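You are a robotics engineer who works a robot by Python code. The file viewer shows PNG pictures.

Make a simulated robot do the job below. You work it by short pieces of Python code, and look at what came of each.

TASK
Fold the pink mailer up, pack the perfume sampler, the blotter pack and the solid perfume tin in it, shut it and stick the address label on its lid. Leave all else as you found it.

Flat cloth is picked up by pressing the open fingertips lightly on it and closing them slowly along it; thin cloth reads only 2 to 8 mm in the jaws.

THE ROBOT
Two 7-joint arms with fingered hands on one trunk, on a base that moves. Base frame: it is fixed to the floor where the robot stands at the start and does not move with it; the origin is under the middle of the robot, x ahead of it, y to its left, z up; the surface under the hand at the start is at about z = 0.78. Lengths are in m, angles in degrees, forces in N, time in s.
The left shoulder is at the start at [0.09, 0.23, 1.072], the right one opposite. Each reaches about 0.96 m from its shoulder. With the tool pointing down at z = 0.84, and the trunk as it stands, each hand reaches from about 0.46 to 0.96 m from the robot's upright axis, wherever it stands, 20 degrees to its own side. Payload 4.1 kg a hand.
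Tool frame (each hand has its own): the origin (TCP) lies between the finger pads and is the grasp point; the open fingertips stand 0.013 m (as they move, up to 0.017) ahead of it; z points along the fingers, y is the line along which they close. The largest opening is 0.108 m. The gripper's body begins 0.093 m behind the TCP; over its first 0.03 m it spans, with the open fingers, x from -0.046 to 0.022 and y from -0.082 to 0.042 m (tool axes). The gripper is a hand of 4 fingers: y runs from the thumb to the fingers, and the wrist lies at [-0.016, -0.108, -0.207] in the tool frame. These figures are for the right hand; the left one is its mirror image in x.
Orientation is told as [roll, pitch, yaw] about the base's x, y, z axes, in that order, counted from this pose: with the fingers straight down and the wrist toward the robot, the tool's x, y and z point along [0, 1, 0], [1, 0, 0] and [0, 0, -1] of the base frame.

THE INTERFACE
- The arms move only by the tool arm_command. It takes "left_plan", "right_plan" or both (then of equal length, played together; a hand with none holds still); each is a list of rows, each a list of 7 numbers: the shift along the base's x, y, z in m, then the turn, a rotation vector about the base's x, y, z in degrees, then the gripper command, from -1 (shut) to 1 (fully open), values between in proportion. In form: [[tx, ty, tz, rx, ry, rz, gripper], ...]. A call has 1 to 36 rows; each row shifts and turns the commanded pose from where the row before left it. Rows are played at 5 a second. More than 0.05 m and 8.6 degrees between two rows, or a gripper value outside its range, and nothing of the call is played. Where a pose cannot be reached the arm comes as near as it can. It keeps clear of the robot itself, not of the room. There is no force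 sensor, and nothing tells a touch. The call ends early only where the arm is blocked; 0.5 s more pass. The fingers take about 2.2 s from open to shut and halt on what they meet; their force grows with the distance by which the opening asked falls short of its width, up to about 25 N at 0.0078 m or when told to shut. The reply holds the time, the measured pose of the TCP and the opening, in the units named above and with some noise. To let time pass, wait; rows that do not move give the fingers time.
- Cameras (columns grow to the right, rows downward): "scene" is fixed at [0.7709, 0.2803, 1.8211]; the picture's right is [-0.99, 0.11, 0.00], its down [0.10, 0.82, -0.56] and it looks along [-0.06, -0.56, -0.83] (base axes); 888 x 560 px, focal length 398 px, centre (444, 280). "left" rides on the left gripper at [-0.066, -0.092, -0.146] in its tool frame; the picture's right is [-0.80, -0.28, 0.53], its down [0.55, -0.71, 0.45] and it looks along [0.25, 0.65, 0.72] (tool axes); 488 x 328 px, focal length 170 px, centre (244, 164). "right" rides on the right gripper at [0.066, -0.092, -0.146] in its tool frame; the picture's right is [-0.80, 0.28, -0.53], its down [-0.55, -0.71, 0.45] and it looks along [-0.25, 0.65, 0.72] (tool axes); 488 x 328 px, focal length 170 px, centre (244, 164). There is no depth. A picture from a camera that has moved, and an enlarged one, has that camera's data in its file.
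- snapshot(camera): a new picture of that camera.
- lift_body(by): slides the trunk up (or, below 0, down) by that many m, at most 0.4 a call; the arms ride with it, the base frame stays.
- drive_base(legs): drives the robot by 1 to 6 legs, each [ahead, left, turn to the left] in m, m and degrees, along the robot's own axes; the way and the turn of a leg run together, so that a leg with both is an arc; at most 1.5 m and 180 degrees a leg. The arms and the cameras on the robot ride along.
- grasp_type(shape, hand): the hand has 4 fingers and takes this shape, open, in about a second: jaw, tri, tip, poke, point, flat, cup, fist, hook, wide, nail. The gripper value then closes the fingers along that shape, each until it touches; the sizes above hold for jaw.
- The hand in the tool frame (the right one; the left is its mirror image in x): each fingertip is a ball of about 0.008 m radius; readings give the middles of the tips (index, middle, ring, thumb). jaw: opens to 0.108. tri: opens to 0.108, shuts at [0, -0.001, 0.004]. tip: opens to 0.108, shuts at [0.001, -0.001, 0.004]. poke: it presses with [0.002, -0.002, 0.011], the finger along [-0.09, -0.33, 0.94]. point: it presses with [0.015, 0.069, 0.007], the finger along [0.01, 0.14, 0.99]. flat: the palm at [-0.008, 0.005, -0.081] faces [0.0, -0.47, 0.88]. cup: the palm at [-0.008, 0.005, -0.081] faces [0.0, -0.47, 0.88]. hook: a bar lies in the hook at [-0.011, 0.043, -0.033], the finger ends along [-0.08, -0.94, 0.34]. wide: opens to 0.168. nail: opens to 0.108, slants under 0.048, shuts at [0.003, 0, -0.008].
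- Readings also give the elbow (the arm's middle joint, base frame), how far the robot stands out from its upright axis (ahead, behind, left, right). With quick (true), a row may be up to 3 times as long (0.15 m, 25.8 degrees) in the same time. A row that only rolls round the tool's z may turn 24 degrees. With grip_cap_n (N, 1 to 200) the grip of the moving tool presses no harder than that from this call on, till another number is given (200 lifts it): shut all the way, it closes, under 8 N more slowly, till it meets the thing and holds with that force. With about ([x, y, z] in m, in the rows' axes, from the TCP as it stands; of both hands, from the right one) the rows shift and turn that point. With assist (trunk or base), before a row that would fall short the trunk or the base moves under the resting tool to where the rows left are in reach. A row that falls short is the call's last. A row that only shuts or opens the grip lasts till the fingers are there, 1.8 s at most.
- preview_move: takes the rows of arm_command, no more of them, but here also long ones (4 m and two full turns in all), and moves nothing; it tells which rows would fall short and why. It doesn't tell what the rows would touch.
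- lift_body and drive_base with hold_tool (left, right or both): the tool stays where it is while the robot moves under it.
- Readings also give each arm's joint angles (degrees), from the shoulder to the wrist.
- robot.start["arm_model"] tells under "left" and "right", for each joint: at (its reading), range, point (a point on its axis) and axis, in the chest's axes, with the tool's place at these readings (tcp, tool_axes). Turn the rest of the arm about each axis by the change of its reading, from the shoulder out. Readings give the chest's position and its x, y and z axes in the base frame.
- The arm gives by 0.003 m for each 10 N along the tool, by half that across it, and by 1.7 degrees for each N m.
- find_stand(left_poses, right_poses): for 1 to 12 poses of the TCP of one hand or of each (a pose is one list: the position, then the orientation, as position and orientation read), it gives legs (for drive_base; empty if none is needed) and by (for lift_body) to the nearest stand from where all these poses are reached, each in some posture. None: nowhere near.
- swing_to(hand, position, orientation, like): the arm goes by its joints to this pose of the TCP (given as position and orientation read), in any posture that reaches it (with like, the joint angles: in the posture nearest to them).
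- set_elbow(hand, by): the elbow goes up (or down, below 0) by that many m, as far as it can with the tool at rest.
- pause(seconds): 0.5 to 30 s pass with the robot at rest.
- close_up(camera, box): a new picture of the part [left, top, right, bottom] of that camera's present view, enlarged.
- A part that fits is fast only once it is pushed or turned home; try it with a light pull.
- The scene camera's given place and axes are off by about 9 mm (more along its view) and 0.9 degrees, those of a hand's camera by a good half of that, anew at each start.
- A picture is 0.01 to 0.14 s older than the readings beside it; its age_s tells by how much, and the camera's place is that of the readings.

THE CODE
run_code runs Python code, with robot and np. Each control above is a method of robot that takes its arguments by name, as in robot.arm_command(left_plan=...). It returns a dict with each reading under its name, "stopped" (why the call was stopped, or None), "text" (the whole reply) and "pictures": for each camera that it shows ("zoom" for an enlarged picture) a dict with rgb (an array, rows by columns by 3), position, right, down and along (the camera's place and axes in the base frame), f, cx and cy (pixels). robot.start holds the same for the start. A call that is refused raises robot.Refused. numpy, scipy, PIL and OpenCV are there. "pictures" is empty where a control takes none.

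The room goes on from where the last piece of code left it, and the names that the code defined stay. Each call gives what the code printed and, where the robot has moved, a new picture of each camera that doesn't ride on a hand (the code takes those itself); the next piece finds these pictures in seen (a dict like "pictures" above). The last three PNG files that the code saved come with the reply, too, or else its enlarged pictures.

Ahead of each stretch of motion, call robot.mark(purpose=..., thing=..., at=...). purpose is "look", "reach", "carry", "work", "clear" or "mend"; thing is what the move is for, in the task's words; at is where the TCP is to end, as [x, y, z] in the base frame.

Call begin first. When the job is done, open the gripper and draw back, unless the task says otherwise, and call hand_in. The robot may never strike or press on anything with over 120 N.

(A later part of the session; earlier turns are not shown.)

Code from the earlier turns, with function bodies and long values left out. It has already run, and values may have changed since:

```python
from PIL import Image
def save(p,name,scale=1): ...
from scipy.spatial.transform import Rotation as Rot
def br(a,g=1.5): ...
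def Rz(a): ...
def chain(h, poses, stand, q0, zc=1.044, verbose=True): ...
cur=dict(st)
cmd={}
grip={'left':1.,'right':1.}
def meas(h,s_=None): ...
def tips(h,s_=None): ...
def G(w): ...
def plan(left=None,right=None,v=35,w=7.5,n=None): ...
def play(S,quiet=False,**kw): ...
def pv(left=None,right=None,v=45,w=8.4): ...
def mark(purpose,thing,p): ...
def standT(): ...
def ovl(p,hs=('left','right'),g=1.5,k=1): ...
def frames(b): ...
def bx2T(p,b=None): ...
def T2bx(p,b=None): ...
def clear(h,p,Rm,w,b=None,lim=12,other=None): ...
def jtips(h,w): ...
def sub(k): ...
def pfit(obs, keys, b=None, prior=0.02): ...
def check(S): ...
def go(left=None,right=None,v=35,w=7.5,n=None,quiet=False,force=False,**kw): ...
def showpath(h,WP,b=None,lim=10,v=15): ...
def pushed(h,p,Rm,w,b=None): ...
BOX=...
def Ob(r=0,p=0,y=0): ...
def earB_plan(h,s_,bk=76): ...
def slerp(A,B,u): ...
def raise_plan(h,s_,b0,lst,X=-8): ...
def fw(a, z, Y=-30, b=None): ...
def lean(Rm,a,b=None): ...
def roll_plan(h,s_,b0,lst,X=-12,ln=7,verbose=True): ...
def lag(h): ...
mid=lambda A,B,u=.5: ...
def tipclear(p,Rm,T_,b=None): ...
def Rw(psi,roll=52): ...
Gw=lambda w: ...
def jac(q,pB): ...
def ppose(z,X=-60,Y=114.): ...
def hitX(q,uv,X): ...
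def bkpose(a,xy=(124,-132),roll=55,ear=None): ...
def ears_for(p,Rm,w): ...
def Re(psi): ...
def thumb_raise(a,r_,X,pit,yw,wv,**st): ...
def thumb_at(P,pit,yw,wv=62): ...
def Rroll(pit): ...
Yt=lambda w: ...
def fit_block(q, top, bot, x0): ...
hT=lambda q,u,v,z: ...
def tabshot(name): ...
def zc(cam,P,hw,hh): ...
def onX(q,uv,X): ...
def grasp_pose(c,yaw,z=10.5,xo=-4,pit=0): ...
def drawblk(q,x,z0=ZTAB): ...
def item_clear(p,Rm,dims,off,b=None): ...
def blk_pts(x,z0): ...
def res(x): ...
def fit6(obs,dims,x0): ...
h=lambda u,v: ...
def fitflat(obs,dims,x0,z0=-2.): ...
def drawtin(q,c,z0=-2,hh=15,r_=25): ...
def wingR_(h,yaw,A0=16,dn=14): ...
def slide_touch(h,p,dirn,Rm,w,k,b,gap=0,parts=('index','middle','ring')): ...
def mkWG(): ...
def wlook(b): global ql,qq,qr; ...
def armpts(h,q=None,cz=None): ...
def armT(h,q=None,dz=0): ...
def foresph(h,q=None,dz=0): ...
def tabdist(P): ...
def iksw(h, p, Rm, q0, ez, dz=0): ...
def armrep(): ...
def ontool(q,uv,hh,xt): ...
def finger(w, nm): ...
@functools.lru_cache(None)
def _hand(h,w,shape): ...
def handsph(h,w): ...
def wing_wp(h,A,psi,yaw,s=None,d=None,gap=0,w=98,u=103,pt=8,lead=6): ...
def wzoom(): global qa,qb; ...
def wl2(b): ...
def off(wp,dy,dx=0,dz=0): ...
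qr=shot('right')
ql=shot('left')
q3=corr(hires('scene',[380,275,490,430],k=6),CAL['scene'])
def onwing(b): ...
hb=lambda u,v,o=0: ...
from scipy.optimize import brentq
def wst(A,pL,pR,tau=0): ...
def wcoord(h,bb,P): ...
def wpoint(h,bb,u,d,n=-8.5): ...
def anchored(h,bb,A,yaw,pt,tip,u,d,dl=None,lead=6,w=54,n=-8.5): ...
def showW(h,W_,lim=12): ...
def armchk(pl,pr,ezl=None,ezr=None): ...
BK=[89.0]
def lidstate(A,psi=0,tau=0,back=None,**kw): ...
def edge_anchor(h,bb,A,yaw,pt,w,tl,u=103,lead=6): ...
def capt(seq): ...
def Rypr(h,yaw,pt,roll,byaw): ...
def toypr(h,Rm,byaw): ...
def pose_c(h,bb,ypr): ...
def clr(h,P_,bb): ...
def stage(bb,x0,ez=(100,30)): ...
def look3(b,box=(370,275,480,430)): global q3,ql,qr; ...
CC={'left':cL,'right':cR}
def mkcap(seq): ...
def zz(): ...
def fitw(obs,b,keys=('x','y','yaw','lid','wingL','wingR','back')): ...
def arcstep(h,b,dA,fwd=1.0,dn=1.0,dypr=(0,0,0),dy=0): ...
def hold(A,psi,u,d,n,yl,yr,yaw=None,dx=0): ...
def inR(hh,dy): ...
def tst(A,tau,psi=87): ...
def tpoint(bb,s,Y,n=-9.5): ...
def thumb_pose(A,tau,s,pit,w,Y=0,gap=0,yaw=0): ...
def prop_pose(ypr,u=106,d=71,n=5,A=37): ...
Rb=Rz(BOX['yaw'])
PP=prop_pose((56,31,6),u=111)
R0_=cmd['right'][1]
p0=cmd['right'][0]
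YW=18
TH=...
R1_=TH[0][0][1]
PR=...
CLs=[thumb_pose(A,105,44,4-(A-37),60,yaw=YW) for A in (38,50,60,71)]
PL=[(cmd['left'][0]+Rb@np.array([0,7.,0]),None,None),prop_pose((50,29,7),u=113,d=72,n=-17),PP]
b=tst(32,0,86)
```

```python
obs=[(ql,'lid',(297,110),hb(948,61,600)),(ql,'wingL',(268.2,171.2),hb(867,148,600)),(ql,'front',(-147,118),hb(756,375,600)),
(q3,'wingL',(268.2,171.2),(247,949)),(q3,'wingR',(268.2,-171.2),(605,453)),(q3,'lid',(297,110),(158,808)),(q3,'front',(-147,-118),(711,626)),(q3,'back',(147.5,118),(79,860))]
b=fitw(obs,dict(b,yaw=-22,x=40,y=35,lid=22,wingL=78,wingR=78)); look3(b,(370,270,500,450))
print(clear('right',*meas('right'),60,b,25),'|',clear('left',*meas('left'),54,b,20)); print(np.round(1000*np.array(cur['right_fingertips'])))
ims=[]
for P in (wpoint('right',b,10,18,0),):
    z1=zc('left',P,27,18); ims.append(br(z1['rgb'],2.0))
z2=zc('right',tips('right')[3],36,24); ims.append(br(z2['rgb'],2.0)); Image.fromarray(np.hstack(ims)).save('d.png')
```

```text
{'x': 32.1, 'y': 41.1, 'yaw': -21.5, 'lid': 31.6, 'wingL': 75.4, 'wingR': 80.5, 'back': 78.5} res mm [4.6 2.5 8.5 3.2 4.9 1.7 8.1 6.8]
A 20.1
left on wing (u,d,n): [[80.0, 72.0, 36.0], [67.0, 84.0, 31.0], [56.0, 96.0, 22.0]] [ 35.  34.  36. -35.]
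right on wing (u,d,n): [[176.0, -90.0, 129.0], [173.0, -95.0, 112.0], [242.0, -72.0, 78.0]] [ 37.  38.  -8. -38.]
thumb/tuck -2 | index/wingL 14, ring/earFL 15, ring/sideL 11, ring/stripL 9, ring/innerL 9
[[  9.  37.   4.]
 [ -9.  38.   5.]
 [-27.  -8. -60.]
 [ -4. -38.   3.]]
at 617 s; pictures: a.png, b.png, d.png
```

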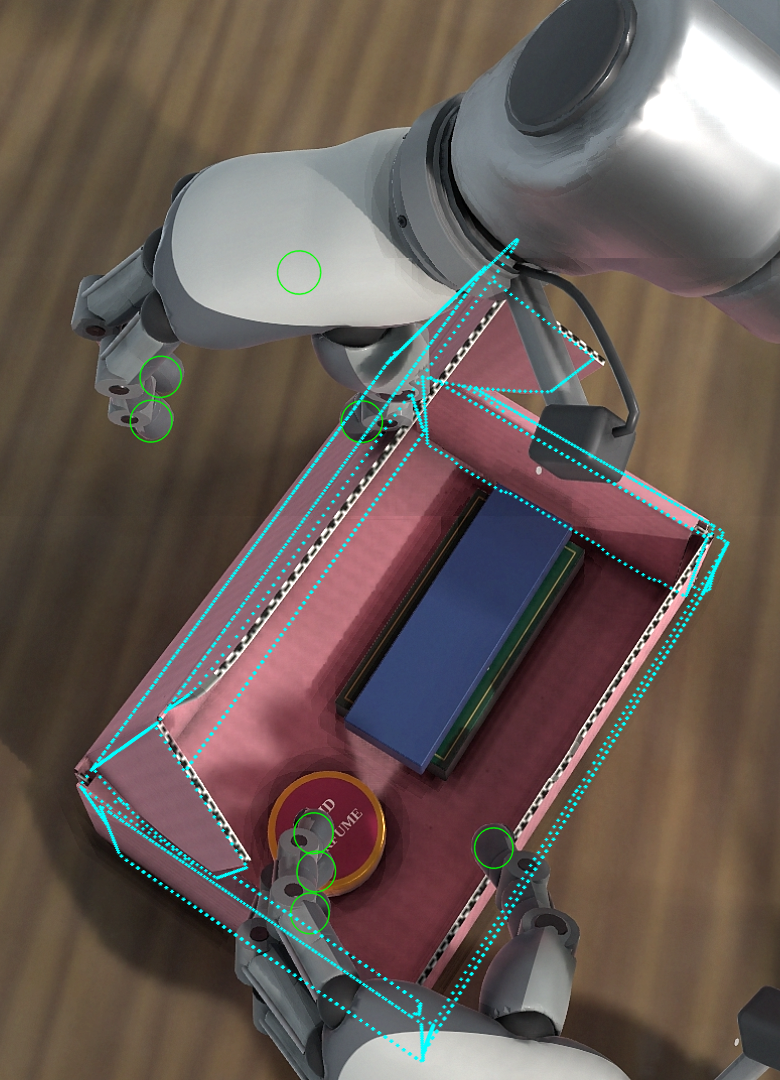

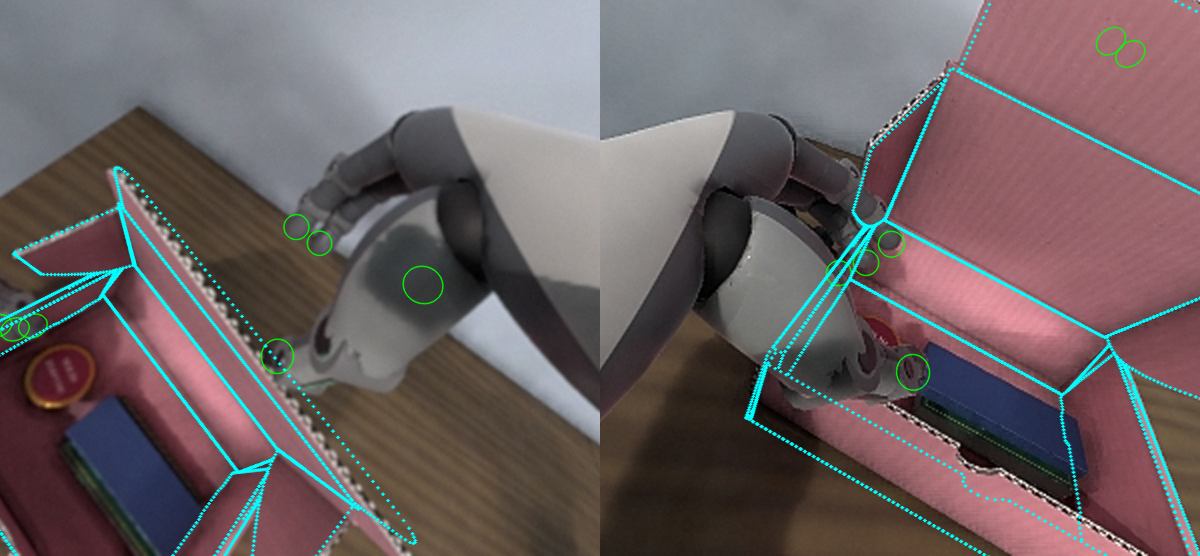

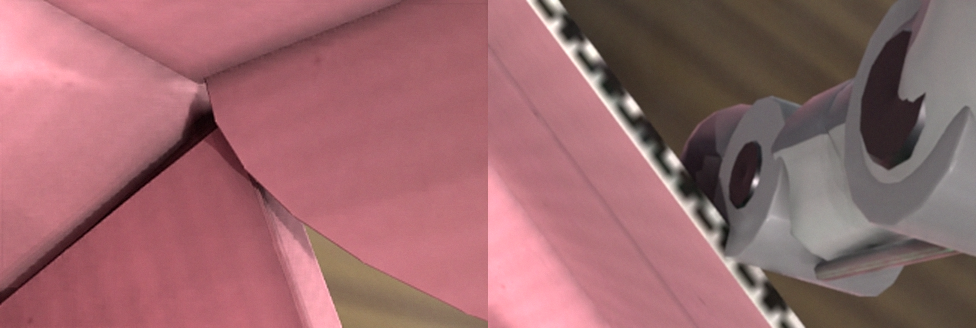

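```python
Image.fromarray(br(q3['rgb'],1.8)).save('a.png'); save(ovl(qr,k=2,hs=()),'b.png'); save(ovl(ql,k=2,hs=()),'c.png')
```

```text
at 617 s; pictures: a.png, b.png, c.png
```

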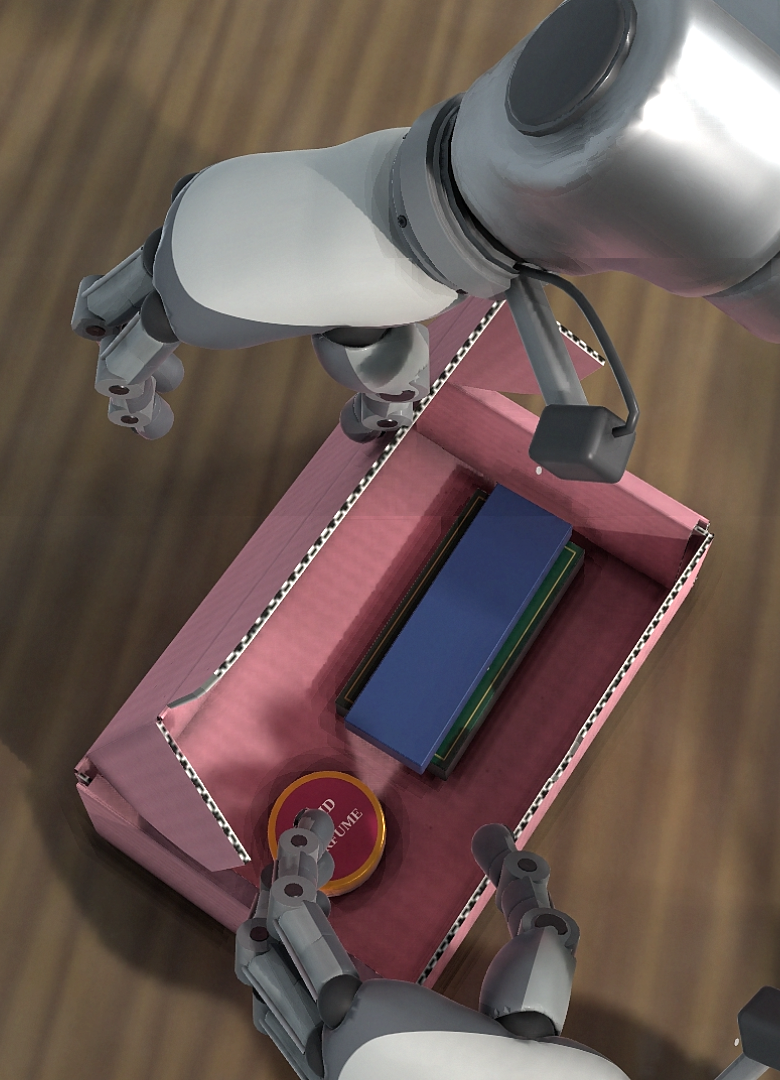

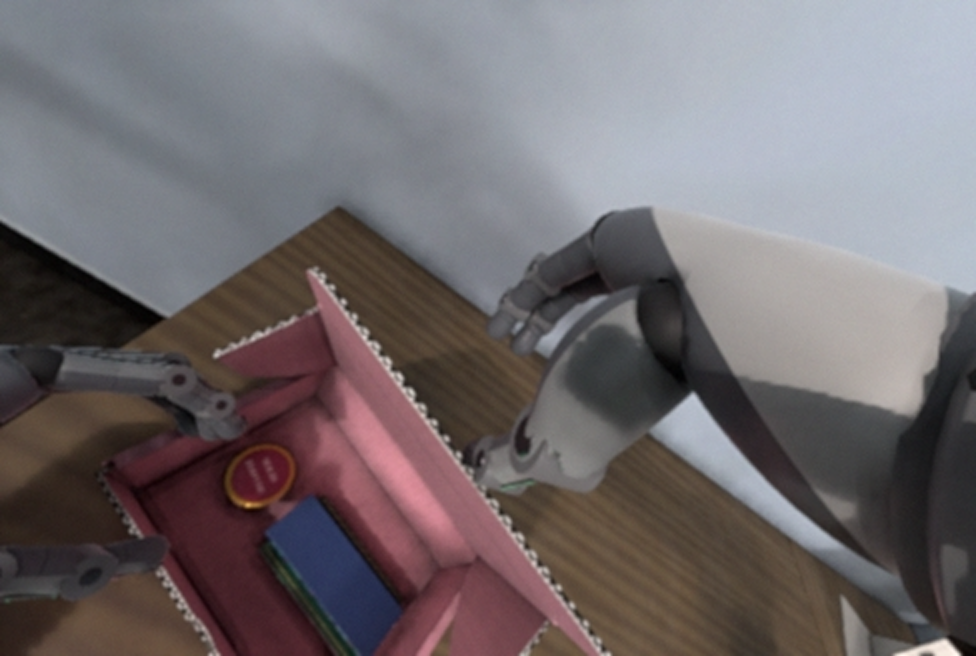

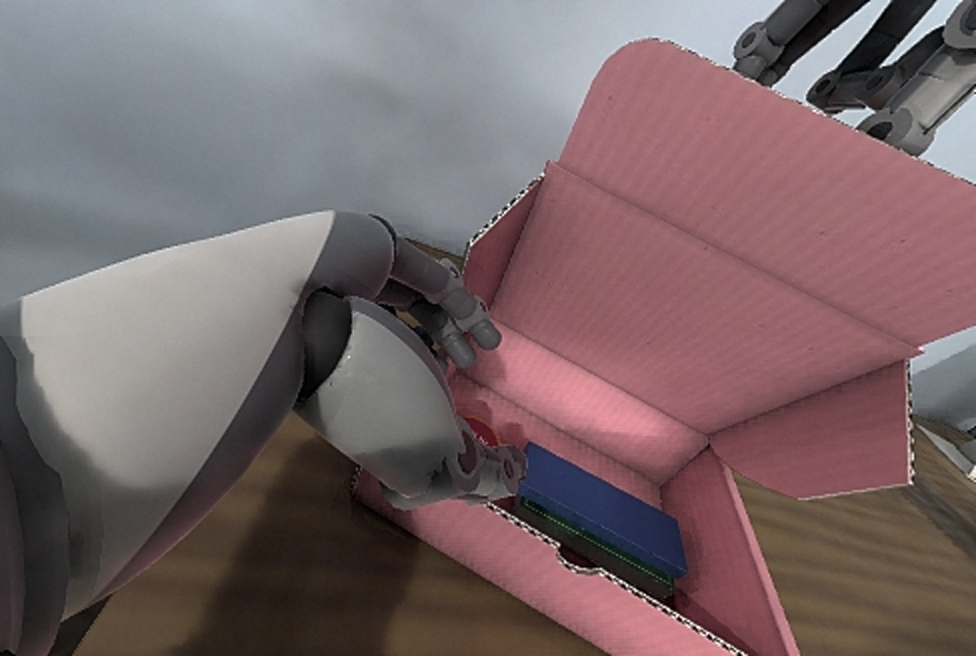

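```python
obs=[(ql,'lid',(297,110),h(549,160)),(ql,'wingL',(268.2,171.2),h(468,246)),(ql,'lid',(297,-110),h(922,351)),(ql,'wingR',(268.2,-171.2),h(911,483)),(ql,'wingR',(213,-171.2),h(800,497)),(ql,'lid',(147.5,-110),h(707,437)),
(qr,'wingL',(268.2,171.2),h(215,354)),(qr,'wingL',(290,110),h(318,309)),(qr,'wingR',(290,-110),h(549,622)),(qr,'front',(-147,118),h(101,468)),(qr,'lid',(147.5,-110),h(476,559)),
(q3,'wingL',(268.2,171.2),(247,861)),(q3,'wingL',(213,171.2),(214,870)),(q3,'wingR',(268.2,-171.2),(605,363)),(q3,'lid',(297,110),(159,717)),(q3,'front',(-147,-118),(711,535)),(q3,'back',(147.5,118),(78,769))]
b=fitw(obs,dict(b,back=88),keys=('x','y','yaw','lid','wingL','wingR','back','front'))
b6=pfit(obs,['x','y','yaw','lid','wingL','wingR','back','front','z','rx','ry'],b); look3(b,(370,270,500,450))
```

```text
{'x': 43.3, 'y': 37.4, 'yaw': -23.0, 'lid': 21.6, 'wingL': 77.1, 'wingR': 82.2, 'back': 88.9, 'front': 84.0} res mm [4.2 3.2 3.9 0.9 4.5 3.8 1.1 3.  5.6 1.8 5.7 1.3 1.4 3.1 1.7 1.4 4.4]
A 20.5
left on wing (u,d,n): [[80.0, 73.0, 36.0], [67.0, 86.0, 31.0], [56.0, 98.0, 21.0]] [ 35.  34.  36. -35.]
right on wing (u,d,n): [[174.0, -87.0, 133.0], [170.0, -93.0, 116.0], [240.0, -72.0, 80.0]] [ 37.  38.  -8. -38.]
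{'x': 42.9, 'y': 37.5, 'yaw': -23.1, 'lid': 22.6, 'wingL': 77.4, 'wingR': 82.5, 'back': 89.3, 'front': 83.2, 'z': 2.3, 'rx': -0.1, 'ry': 1.0} res mm [3.6 3.1 4.6 0.8 3.7 3.2 1.  3.  5.2 0.  6.3 1.3 1.1 3.4 2.  0.1 3.9]
at 617 s; pictures: a.png, b.png
```

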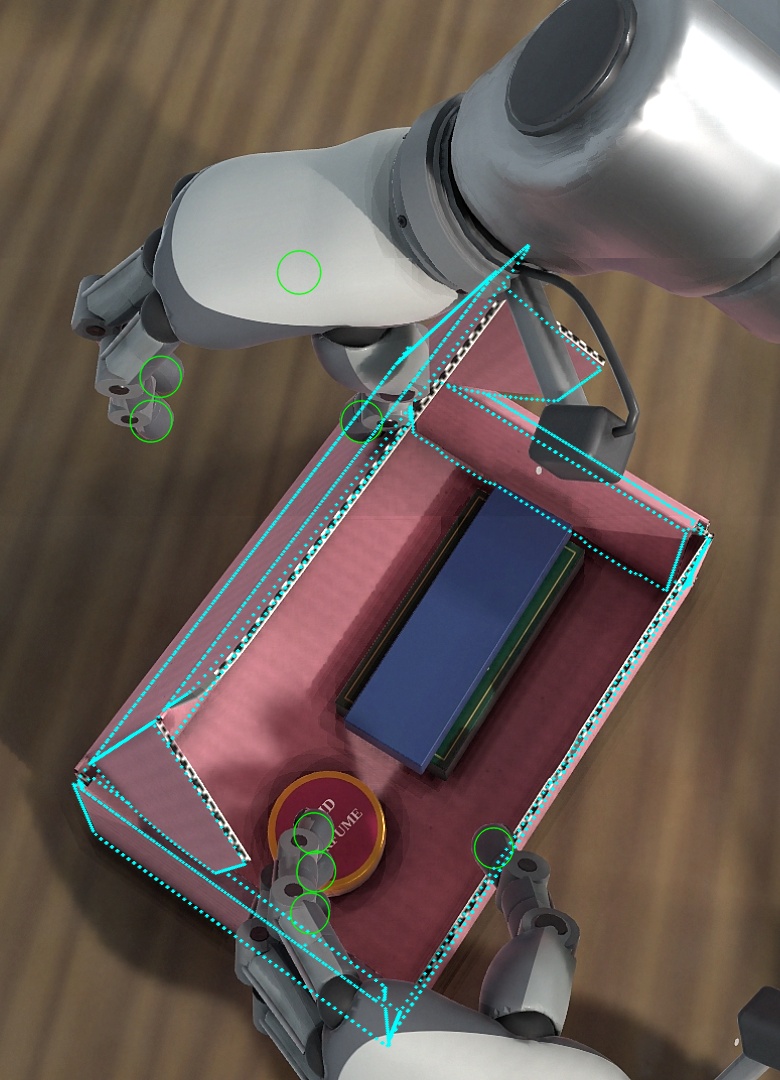

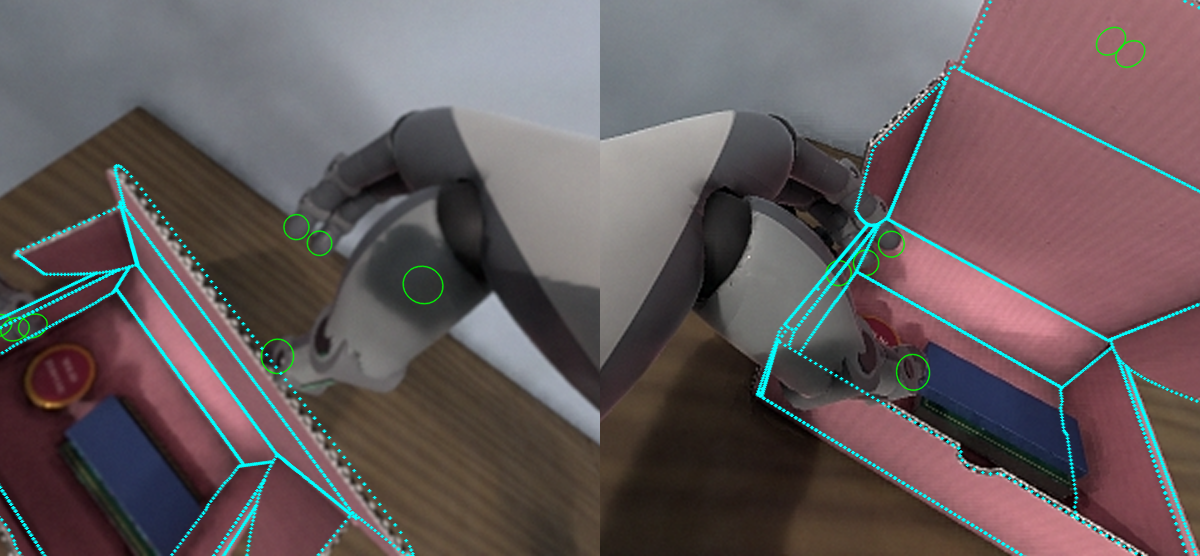

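```python
BOX.update(x=b['x'],y=b['y'],yaw=b['yaw'],front=b['front']); B0=dict(BOX); BK[0]=89; Rb=Rz(BOX['yaw'])
def lpoint(bb,u,Y,n=-9.5):
    F_=frames(bb)['lid']; return F_[0]@np.array([147.5+u,Y,n])+F_[1]
def two_tip(h,Pt,Pi,zdes):
    v=Pi-Pt; w=brentq(lambda w:np.linalg.norm(jtips(h,w)[0]-jtips(h,w)[3])-np.linalg.norm(v),2,107.9); t=jtips(h,w)
    Rm=Rot.align_vectors([v/np.linalg.norm(v),zdes/np.linalg.norm(zdes)],[(t[0]-t[3])/np.linalg.norm(v),[0,0,1.]],weights=[1e4,1])[0].as_matrix()
    return (Pt-Rm@t[3],Rm,G(w))
def side(A,psi,ut=110,dt=45,nt=-8.5,Yf=-92,gap=0,du=12,p=28):
    bb=wst(A,psi,psi); F_=frames(bb)['lid'][0]; z=F_@np.array([-np.sin(np.radians(p)),np.cos(np.radians(p)),0])
    return two_tip('right',wpoint('right',bb,ut,dt,nt),lpoint(bb,ut+du,Yf,-9.5-gap),z),bb
print(np.round(Rb.T@frames(wst(21,90,90))['lid'][0],2))
Wd={'left':54,'right':54}
def lw(A,psi,ypr,u=110,d=45,n=-8.5):
    bb=wst(A,psi,psi); CC['left']=np.array([u,d,n]); return pose_c('left',bb,ypr)
SR=[side(21,96),side(31,96,p=30),side(42,96,p=33)]; SL=[lw(21,96,(42,24,9)),lw(31,96,(42,26,9)),lw(42,96,(42,30,9))]
for (pr,bb),pl in zip(SR,SL):
    w_=54*(pr[2]+1); print(np.round(pr[0]),round(w_),np.round(toypr('right',pr[1],BOX['yaw'])),clear('right',pr[0],pr[1],w_,bb,15,other=(pl[0],pl[1],54)),'|',clear('left',pl[0],pl[1],54,bb,20),'\n   ',armchk(pl,pr,ezl=140,ezr=150))
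eY=Rb@np.array([0,1.,0]); nl=-frames(wst(21,90,90))['lid'][0][:,2]
pre=(SR[0][0][0]-eY*22+nl*5,SR[0][0][1],SR[0][0][2]); print('pre',clear('right',pre[0],pre[1],43,b,15))
R0_=cmd['right'][1]; p0=cmd['right'][0]; print('turn',np.degrees(np.arccos((np.trace(R0_.T@pre[1])-1)/2)))
PR=[(p0+Rb@np.array([14,-10,14.]),None,None),(bx2T(np.array([66,-80,262.])),slerp(R0_,pre[1],0.3),None),(bx2T(np.array([48,-165,228.])),slerp(R0_,pre[1],0.7),G(52)),(pre[0]-eY*28+[0,0,8],slerp(R0_,pre[1],0.97),pre[2]),pre]
print(np.round(T2bx(p0)),np.round(T2bx(pre[0]))); showpath('right',PR,b,lim=18,v=20)
lpre=lw(21,77,(44,25,8),d=47,n=-14)
PL=[(cmd['left'][0]+Rb@np.array([-4,30,12.]),None,None),(cmd['left'][0]+Rb@np.array([-2,58,26.]),slerp(cmd['left'][1],lpre[1],0.4),None),lpre]
print('left',np.round(T2bx(cmd['left'][0])),np.round(T2bx(lpre[0]))); showpath('left',PL,b,lim=12,v=12)
pv(left=PL+SL,right=PR+[s_[0] for s_ in SR],v=28,w=7.5)
```

```text
[[-0.36 -0.   -0.93]
 [-0.    1.   -0.  ]
 [ 0.93  0.   -0.36]]
[ 20. -69. 171.] 44 [89. 34. 28.] index/lid 1, thumb/wingR -0 | index/wingL 0 
    qR [19, 49, -50, 132, -15, -40, 110] qL [12, 50, -42, 126, -13, -34, 128] table 92 118 each other 367
[  5. -63. 160.] 44 [81. 34. 41.] index/lid 1, thumb/wingR -0 | index/wingL 0 
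    qR [19, 50, -56, 130, -34, -41, 116] qL [10, 51, -42, 127, -13, -34, 126] table 84 89 each other 369
[-10. -57. 144.] 44 [71. 33. 56.] index/lid 1, thumb/wingR -0 | index/wingL 0, ring/earFL 18, ring/sideL 16, ring/stripL 16 
    qR [20, 50, -63, 127, -53, -45, 121] qL [8, 51, -42, 128, -11, -37, 122] table 82 55 each other 365
pre index/lid 5, index/wingR 5
turn 53.771506478418274
[ 50.   9. 256.] [  25. -129.  173.]
0 [101.  13. 268.] thumb/tuck 15
1 [ 96.  -5. 268.] thumb/tuck 17
2 [ 88. -23. 266.] thumb/tuck 16
3 [ 81. -41. 264.] thumb/tuck 15
4 [ 74. -60. 262.] thumb/tuck 15
5 [ 64. -75. 256.] thumb/tuck 11
13 [ 16. -91. 173.] index/lid 6, index/wingR 6
left [-58.  78. 107.] [-31. 117. 146.]
0 [ 23. 142. 111.] ring/sideL 12, ring/stripL 12
7 [ 54. 166. 142.] index/wingL 9
8 [ 60. 158. 146.] index/wingL 5
14 rows: every row is in reach
left fingertips at the last pose, as now bent (base frame): [[0.806, 0.027, 0.906], [0.807, 0.037, 0.89], [0.811, 0.048, 0.876], [0.738, 0.031, 0.887]]
right fingertips at the last pose, as now bent (base frame): [[0.701, -0.149, 0.957], [0.703, -0.165, 0.949], [0.63, -0.195, 0.943], [0.652, -0.141, 0.899]]
at 617 s; pictures: scene
```

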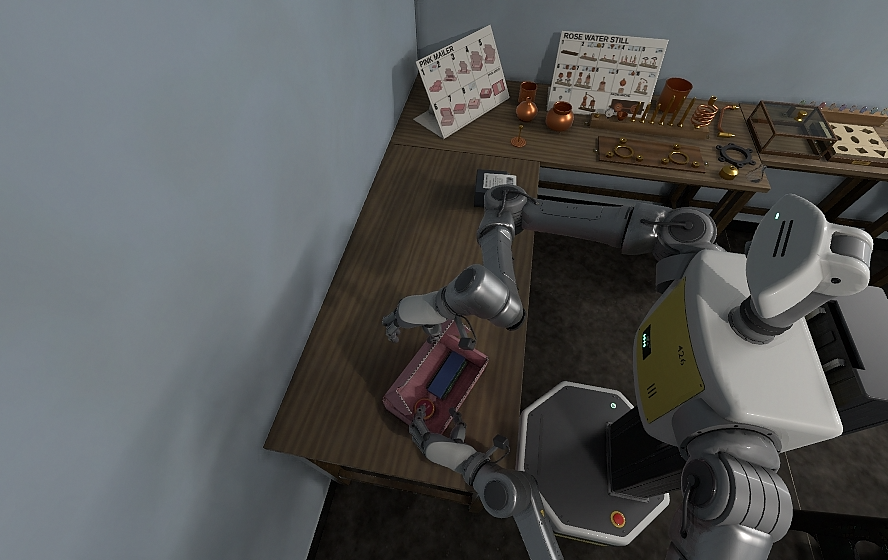

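```python
SR=[side(21,96,du=4,p=30),side(31,96,du=4,p=33),side(42,96,du=4,p=38)]
pre=(SR[0][0][0]-eY*22+nl*5,SR[0][0][1],SR[0][0][2]); stop=(pre[0]-eY*24+[0,0,5],pre[1],pre[2])
PR=[(p0+Rb@np.array([16,-6,32.]),None,None),(bx2T(np.array([70,-80,292.])),slerp(R0_,pre[1],0.3),None),(bx2T(np.array([55,-170,245.])),slerp(R0_,pre[1],0.7),G(52)),stop]
for A_ in (21,14): print(A_); showpath('right',PR,wst(A_,77,80),lim=14,v=20)
lstop=lw(21,77,(44,25,8),d=47,n=-20); PL=PL[:2]+[lstop]
mark('mend','pink mailer lid',stop[0])
go(left=PL,right=PR,v=26,w=7)
look3(b,(370,260,500,440)); armrep()
```

```text
21
14
0 [100.  20. 272.] thumb/tuck -7
1 [105.  13. 288.] thumb/tuck 1
2 [ 99.  -5. 289.] thumb/tuck 2
3 [ 92. -22. 290.] thumb/tuck 3
4 [ 85. -40. 291.] thumb/tuck 3
5 [ 79. -57. 292.] thumb/tuck 4
6 [ 71. -73. 287.] thumb/tuck 5
7 [ 62. -87. 278.] thumb/tuck 11
left t=620.2 pos [ 63.  160.5 148.8] err [-0.6 -2.   1.8] [ 0.1 -0.  -0.1] w 0.0542 q [13, 55, -40, 125, -6, -30, 126]
right t=620.2 pos [   7.5 -114.4  175.8] err [-0.4 -0.4  1.7] [0.  0.3 0.6] w 0.0434 q [16, 56, -44, 138, 0, -42, 108]
elbows [-360.  533.  167.] [-334. -542.  181.] table 105 158 each other 439
at 620 s; pictures: scene, a.png, b.png
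```

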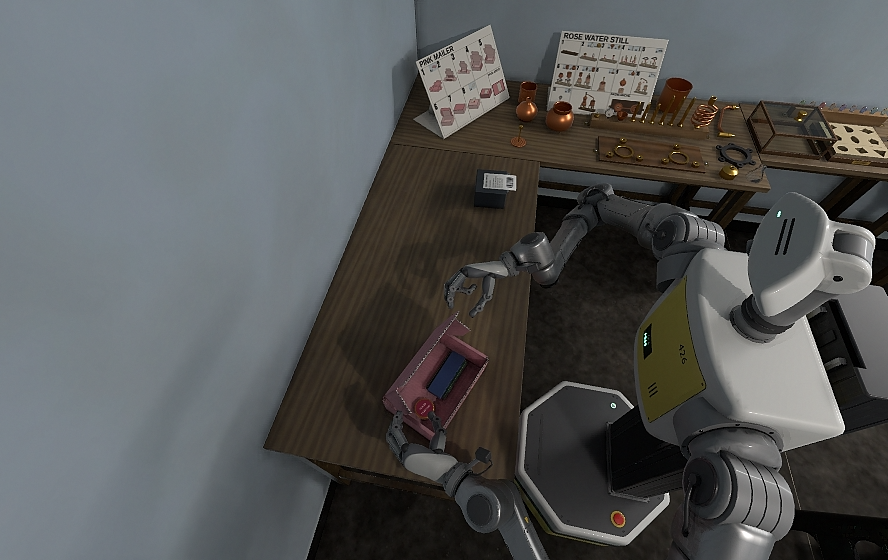

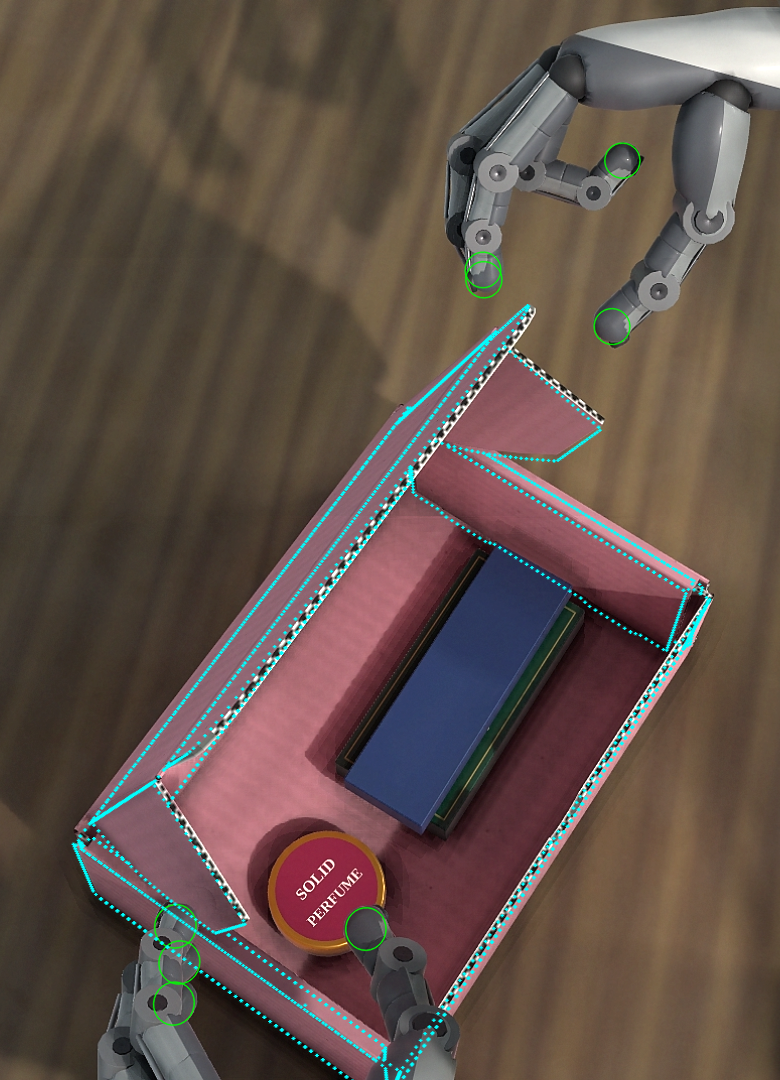

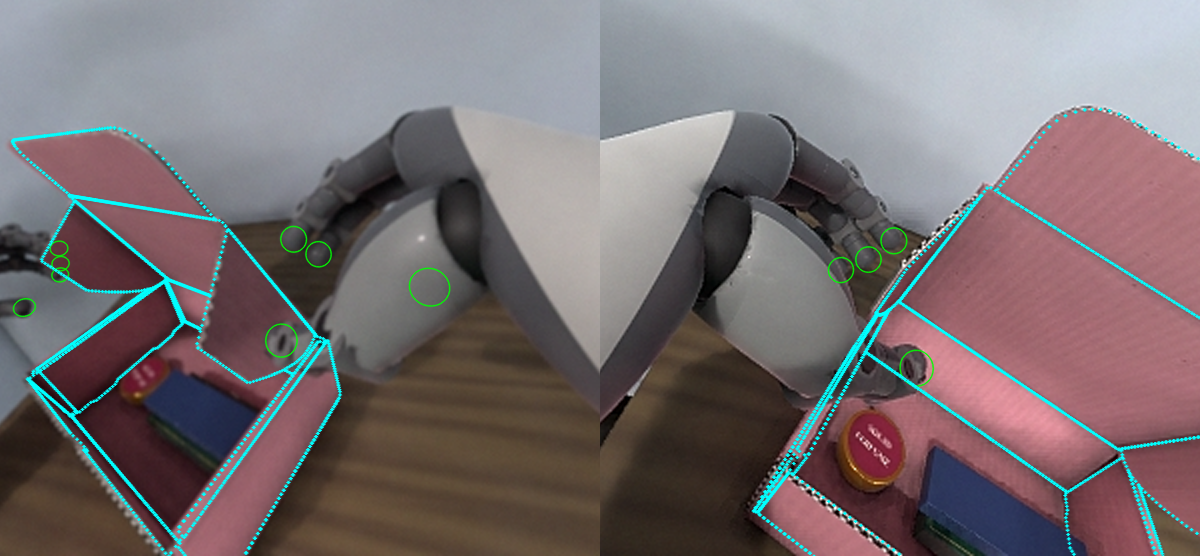

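```python
r_touch=(SR[0][0][0]-eY*12.5+nl*4.5,SR[0][0][1],SR[0][0][2]); l_touch=lw(21,77,(43,24,9),d=46,n=-9.5)
print(clear('right',r_touch[0],r_touch[1],43,b,12),'|',clear('left',l_touch[0],l_touch[1],54,b,12))
mark('reach','pink mailer lid wings',r_touch[0])
go(left=[l_touch],right=[r_touch],v=10,quiet=True)
r_in=(SR[0][0][0]+nl*2,SR[0][0][1],SR[0][0][2])
mark('work','pink mailer lid wings',r_in[0])
go(left=[lw(21,86,(42,24,9),d=45.5),SL[0]],right=[r_in],v=4)
b=wst(21,96,96); look3(b,(370,260,500,440)); onwing(b); print(np.round(wcoord('right',b,tips('right')[3])))
```

```text
index/lid 5, thumb/wingR 2 | index/wingL 1
left t=623.6 pos [ 49.4 137.3 147.3] err [-0.5 -1.5  2.6] [-0.1 -0.1  0.1] w 0.0546 q [11, 50, -41, 126, -12, -34, 127]
right t=623.6 pos [ 23.  -69.1 169.5] err [-0.2  1.5  1.5] [0.  0.3 0.6] w 0.0436 q [22, 49, -49, 135, -2, -48, 106]
left on wing (u,d,n): [[112.0, 43.0, -7.0], [98.0, 53.0, -15.0], [85.0, 61.0, -26.0]] [ 35.  34.  36. -35.]
right on wing (u,d,n): [[115.0, -8.0, 21.0], [101.0, -11.0, 11.0], [123.0, -2.0, -61.0]] [ 28.  29.  -8. -30.]
[112.  44.  -7.]
at 624 s; pictures: scene, a.png, b.png
```

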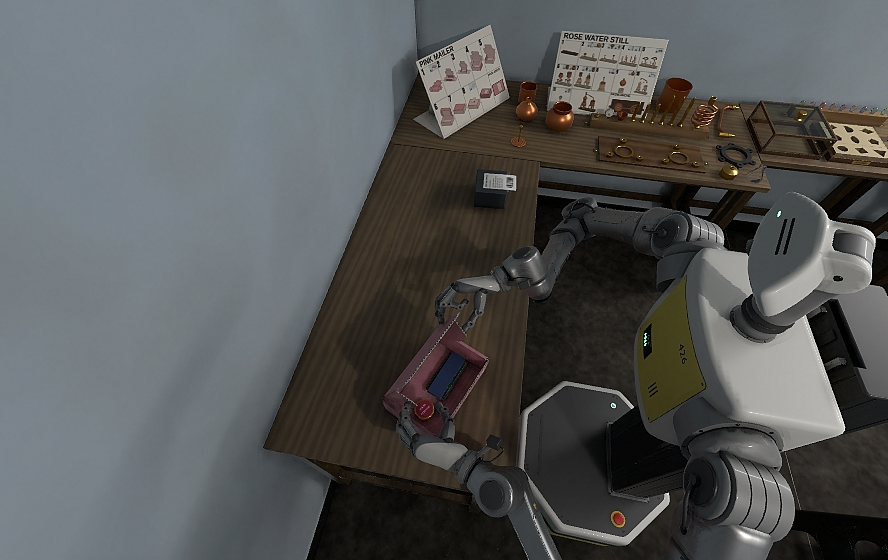

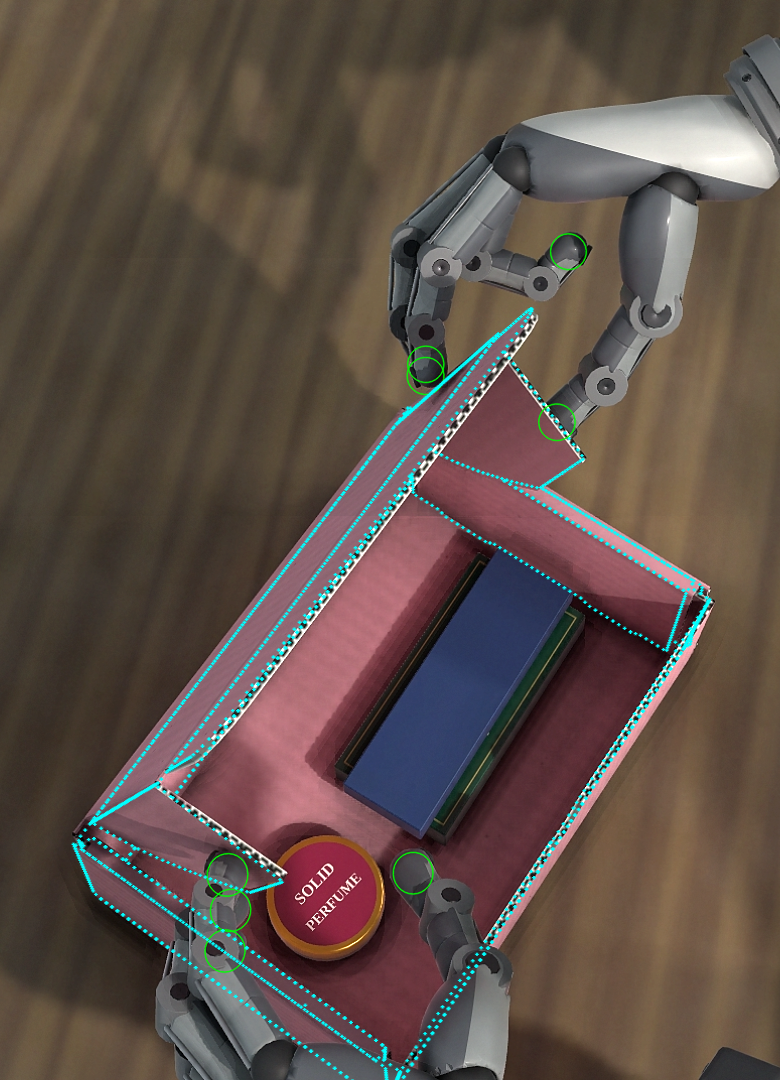

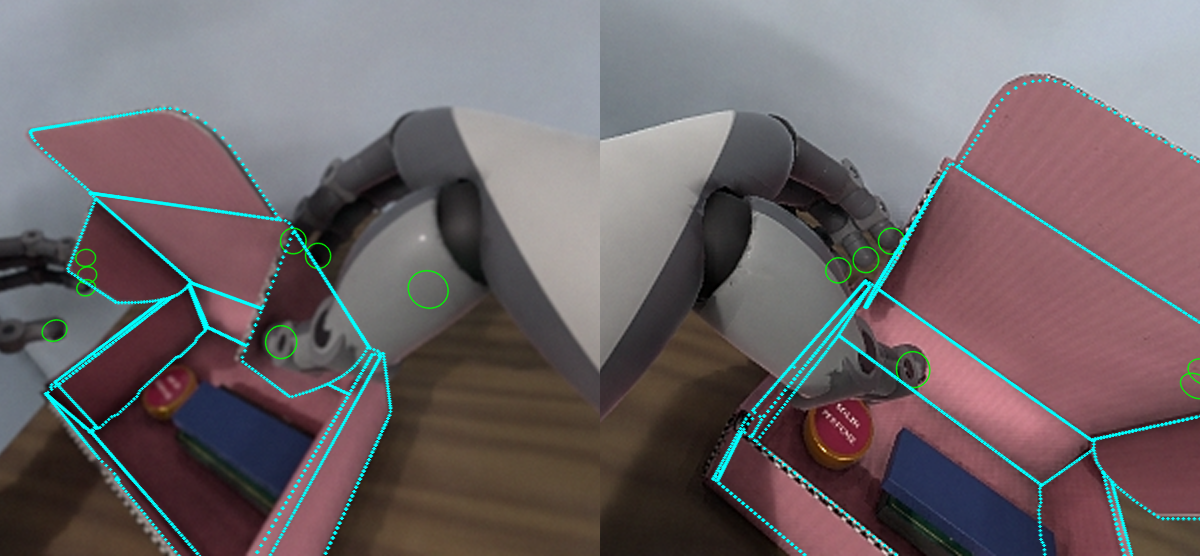

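```python
mark('work','pink mailer lid',SR[2][0][0])
go(left=SL[1:],right=[s_[0] for s_ in SR[1:]],v=6,w=3.5)
b=wst(42,96,96); look3(b,(370,260,500,440)); onwing(b); print(np.round(wcoord('right',b,tips('right')[3]))); armrep()
```

```text
left t=625.8 pos [ 24.5 148.8 112.7] err [-1.5 -1.   2. ] [ 0.2 -0.3 -0. ] w 0.0542 q [8, 52, -43, 128, -13, -36, 124]
right t=625.8 pos [-10.1 -55.2 143.6] err [-2.3  2.4  2.1] [-0.1  0.5  0.2] w 0.0442 q [14, 40, -55, 133, -35, -51, 97]
left on wing (u,d,n): [[112.0, 44.0, -7.0], [104.0, 58.0, -17.0], [97.0, 70.0, -29.0]] [ 34.  34.  36. -35.]
right on wing (u,d,n): [[118.0, -7.0, 21.0], [104.0, -9.0, 9.0], [134.0, 3.0, -60.0]] [ 30.  29.  -8. -30.]
[114.  47.  -7.]
elbows [-383.  524.  147.] [-344. -464.   98.] table 83 99 each other 325
at 626 s; pictures: scene, a.png, b.png
```

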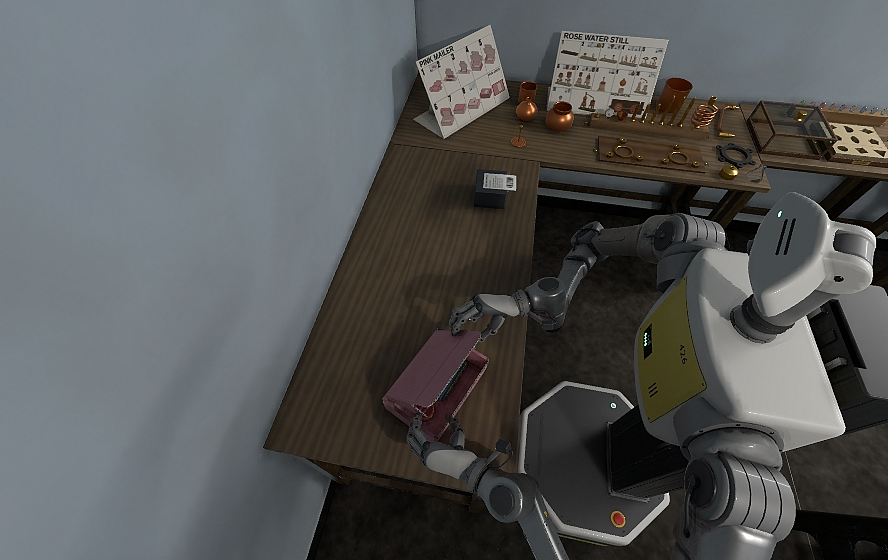

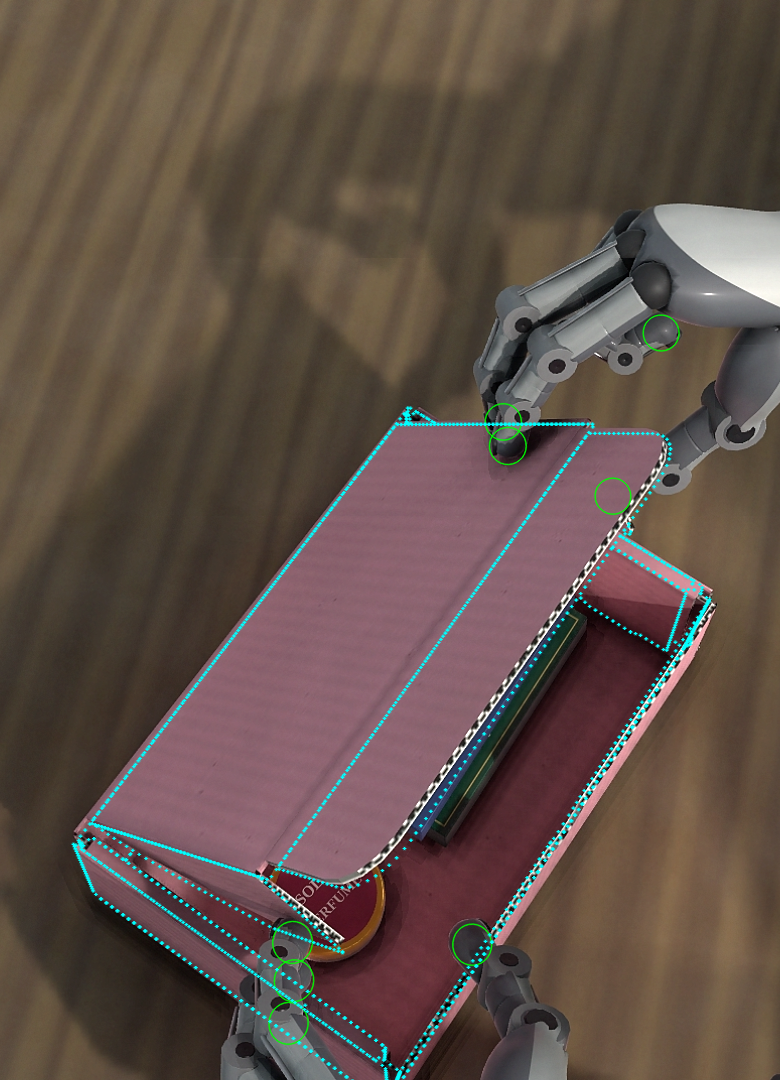

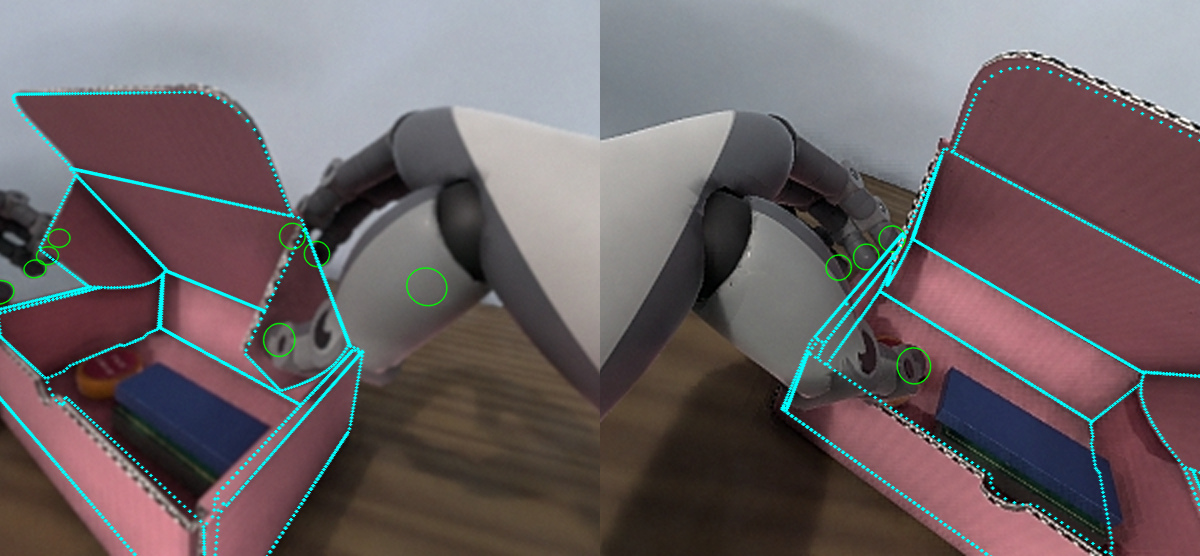

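```python
BOX['x']-=0.8; BOX['y']+=0.5; B0=dict(BOX); A1=41.5
bq=tst(A1,0,87)
Pi=cmd['right'][0]+cmd['right'][1]@jtips('right',44)[0]; zd=cmd['right'][1][:,2]
def rprop(u,d,n): return two_tip('right',wpoint('right',bq,u,d,n),Pi,zd)
RP=[rprop(110,49,-13),rprop(109,73,-13),rprop(108,72,-2),rprop(108,69.5,7)]
for p_,R_,g in RP: print(np.round(p_),round(54*(g+1),1),np.round(toypr('right',R_,BOX['yaw'])),clear('right',p_,R_,54*(g+1),bq,14),'|',clear('right',p_,R_,54*(g+1),tst(A1,105),14))
def lthumb(A,tau,s,pit,w,Y=5,gap=0,yaw=0):
    bb=tst(A,tau); Rm=Ob(0,pit,yaw); return (tpoint(bb,s,Y,-9.5-gap)-Rm@jtips('left',w)[3],Rm,G(w)),bb
TH=[lthumb(A1,0,52,-6,60,gap=12),lthumb(A1,0,52,-6,60),lthumb(A1,22,51,-6,60),lthumb(A1,45,49,-7,60),lthumb(A1,68,47,-8,60),lthumb(A1,88,46,-10,60),lthumb(A1,105,44,-4,60)]
for (p_,R_,g),bb in TH: print(np.round(p_),clear('left',p_,R_,60,bb,15,other=(RP[-1][0],RP[-1][1],67)))
R0_=cmd['left'][1]; R1_=TH[0][0][1]; p0=cmd['left'][0]; print([np.round(T2bx(t_)).tolist() for t_ in tips('left')])
PL=[(p0+Rb@np.array([0,16.,0]),None,None),(p0+Rb@np.array([-4,62.,8]),slerp(R0_,R1_,0.05),None),(bx2T(np.array([-10,185.,175])),slerp(R0_,R1_,0.3),None),(bx2T(np.array([22,150.,240])),slerp(R0_,R1_,0.62),G(60)),(bx2T(np.array([22,65.,252])),slerp(R0_,R1_,0.9),G(60)),TH[0][0]]
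print(np.round(T2bx(TH[0][0][0]))); showpath('left',PL,bq,lim=20,v=20)
pv(left=PL+[t_[0] for t_ in TH[1:]],right=RP,v=28,w=7.5)
```

```text
[-11. -62. 142.] 50.9 [73. 46. 53.] index/lid 1, thumb/wingR 4 | index/lid 1, thumb/wingR 4
[-19. -59. 134.] 73.8 [71. 41. 52.] index/lid 1, middle/wingR 6 | index/lid 1, middle/wingR 6
[-17. -54. 133.] 69.6 [67. 36. 50.] index/lid 1, thumb/wingR 3 | index/lid 1, thumb/wingR 3
[-15. -50. 133.] 65.4 [64. 32. 48.] index/lid 1, thumb/wingR 1 | index/lid 1, thumb/wingR 1
[ 40.  41. 241.] thumb/tuck 12
[ 32.  44. 233.] thumb/tuck 0
[ 19.  50. 219.] thumb/tuck 0
[ 13.  52. 201.] thumb/tuck 0
[ 13.  52. 183.] index/lid 13, thumb/tuck 0
[ 18.  50. 169.] index/lid 9, thumb/tuck 1
[ 28.  46. 155.] index/lid 5, thumb/tuck 1
[[-30.0, 112.0, 123.0], [-36.0, 120.0, 107.0], [-41.0, 132.0, 93.0], [-84.0, 70.0, 104.0]]
[ -3.   2. 241.]
0 [ 33. 168. 111.] index/wingL 13
17 [ 54.  55. 244.] thumb/tuck 20
18 [ 40.  41. 241.] thumb/tuck 12
18 rows: every row is in reach
left fingertips at the last pose, as now bent (base frame): [[0.763, -0.095, 0.939], [0.774, -0.08, 0.939], [0.787, -0.068, 0.942], [0.718, -0.04, 0.935]]
right fingertips at the last pose, as now bent (base frame): [[0.694, -0.145, 0.94], [0.693, -0.16, 0.929], [0.619, -0.179, 0.93], [0.655, -0.128, 0.896]]
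at 626 s; pictures: scene
```

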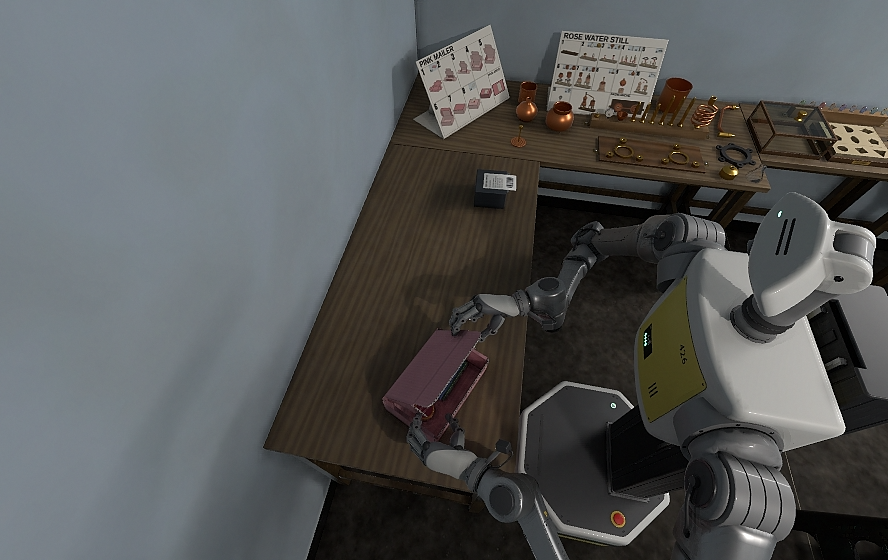

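```python
def planseq(parts):
    sc,sg=dict(cmd),dict(grip); S={}; hs=[h_ for h_ in ('left','right') if any(p_.get(h_) for p_ in parts)]
    try:
        for p_ in parts:
            s_=plan(p_.get('left'),p_.get('right'),p_.get('v',35),p_.get('w',7.5),p_.get('n')); n=len(next(iter(s_.values())))
            for h_ in hs:
                r_=list(s_[h_]) if h_ in s_ else [(cmd[h_][0],cmd[h_][1],grip[h_])]*n
                S[h_]=S.get(h_,[])+r_; cmd[h_]=(r_[-1][0],r_[-1][1]); grip[h_]=r_[-1][2]
    finally: cmd.update(sc); grip.update(sg)
    return S
def goseq(parts,**kw):
    S=planseq(parts)
    if not check(S): raise RuntimeError('not played')
    return play(S,**kw)
def rprop_w(u,n,w):
    d=brentq(lambda d:54*(rprop(u,d,n)[2]+1)-w,40,90); print('thumb d %.1f'%d); p_,R_,g=rprop(u,d,n); return (p_,R_,G(w))
RP=[rprop_w(110,-13,53.5),rprop_w(108,-14,72),rprop_w(107,8,72)]
TH=[lthumb(A1,0,52,-6,54,gap=12)]; R1_=TH[0][0][1]
PL=[(p0+Rb@np.array([0,16.,0]),None,None),(p0+Rb@np.array([-4,62.,8]),slerp(R0_,R1_,0.05),None),(bx2T(np.array([-10,185.,175])),slerp(R0_,R1_,0.3),None),(bx2T(np.array([22,150.,240])),slerp(R0_,R1_,0.62),None),(bx2T(np.array([22,65.,252])),slerp(R0_,R1_,0.9),None),TH[0][0]+(14,)]
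mark('reach','pink mailer tuck flap',TH[0][0][0])
goseq([dict(left=PL[:1],right=RP[:1],n=3),dict(left=PL[1:3],right=RP[1:2],n=5),dict(left=PL[3:],right=RP[2:],v=26,w=7)])
b=bq; look3(b,(370,260,500,440)); print(np.round(wcoord('right',b,tips('right')[3])),np.round(wcoord('right',b,tips('right')[0]))); armrep()
```

```text
thumb d 51.8
thumb d 70.7
thumb d 76.0
left t=630.4 pos [ 36.3  40.2 242.6] err [-1.6 -1.9  1.5] [ 0.2  0.1 -0.6] w 0.0542 q [87, 57, -83, 136, 46, -70, 86]
right t=630.4 pos [-18.  -48.1 131.4] err [-1.2  0.7  0.6] [-0.   0.6  0.4] w 0.0724 q [5, 31, -53, 128, -51, -49, 103]
[108.  77.   8.] [115. -10.  18.]
elbows [-118.  446.  462.] [-397. -413.   53.] table 344 69 each other 279
at 630 s; pictures: scene, a.png, b.png
```

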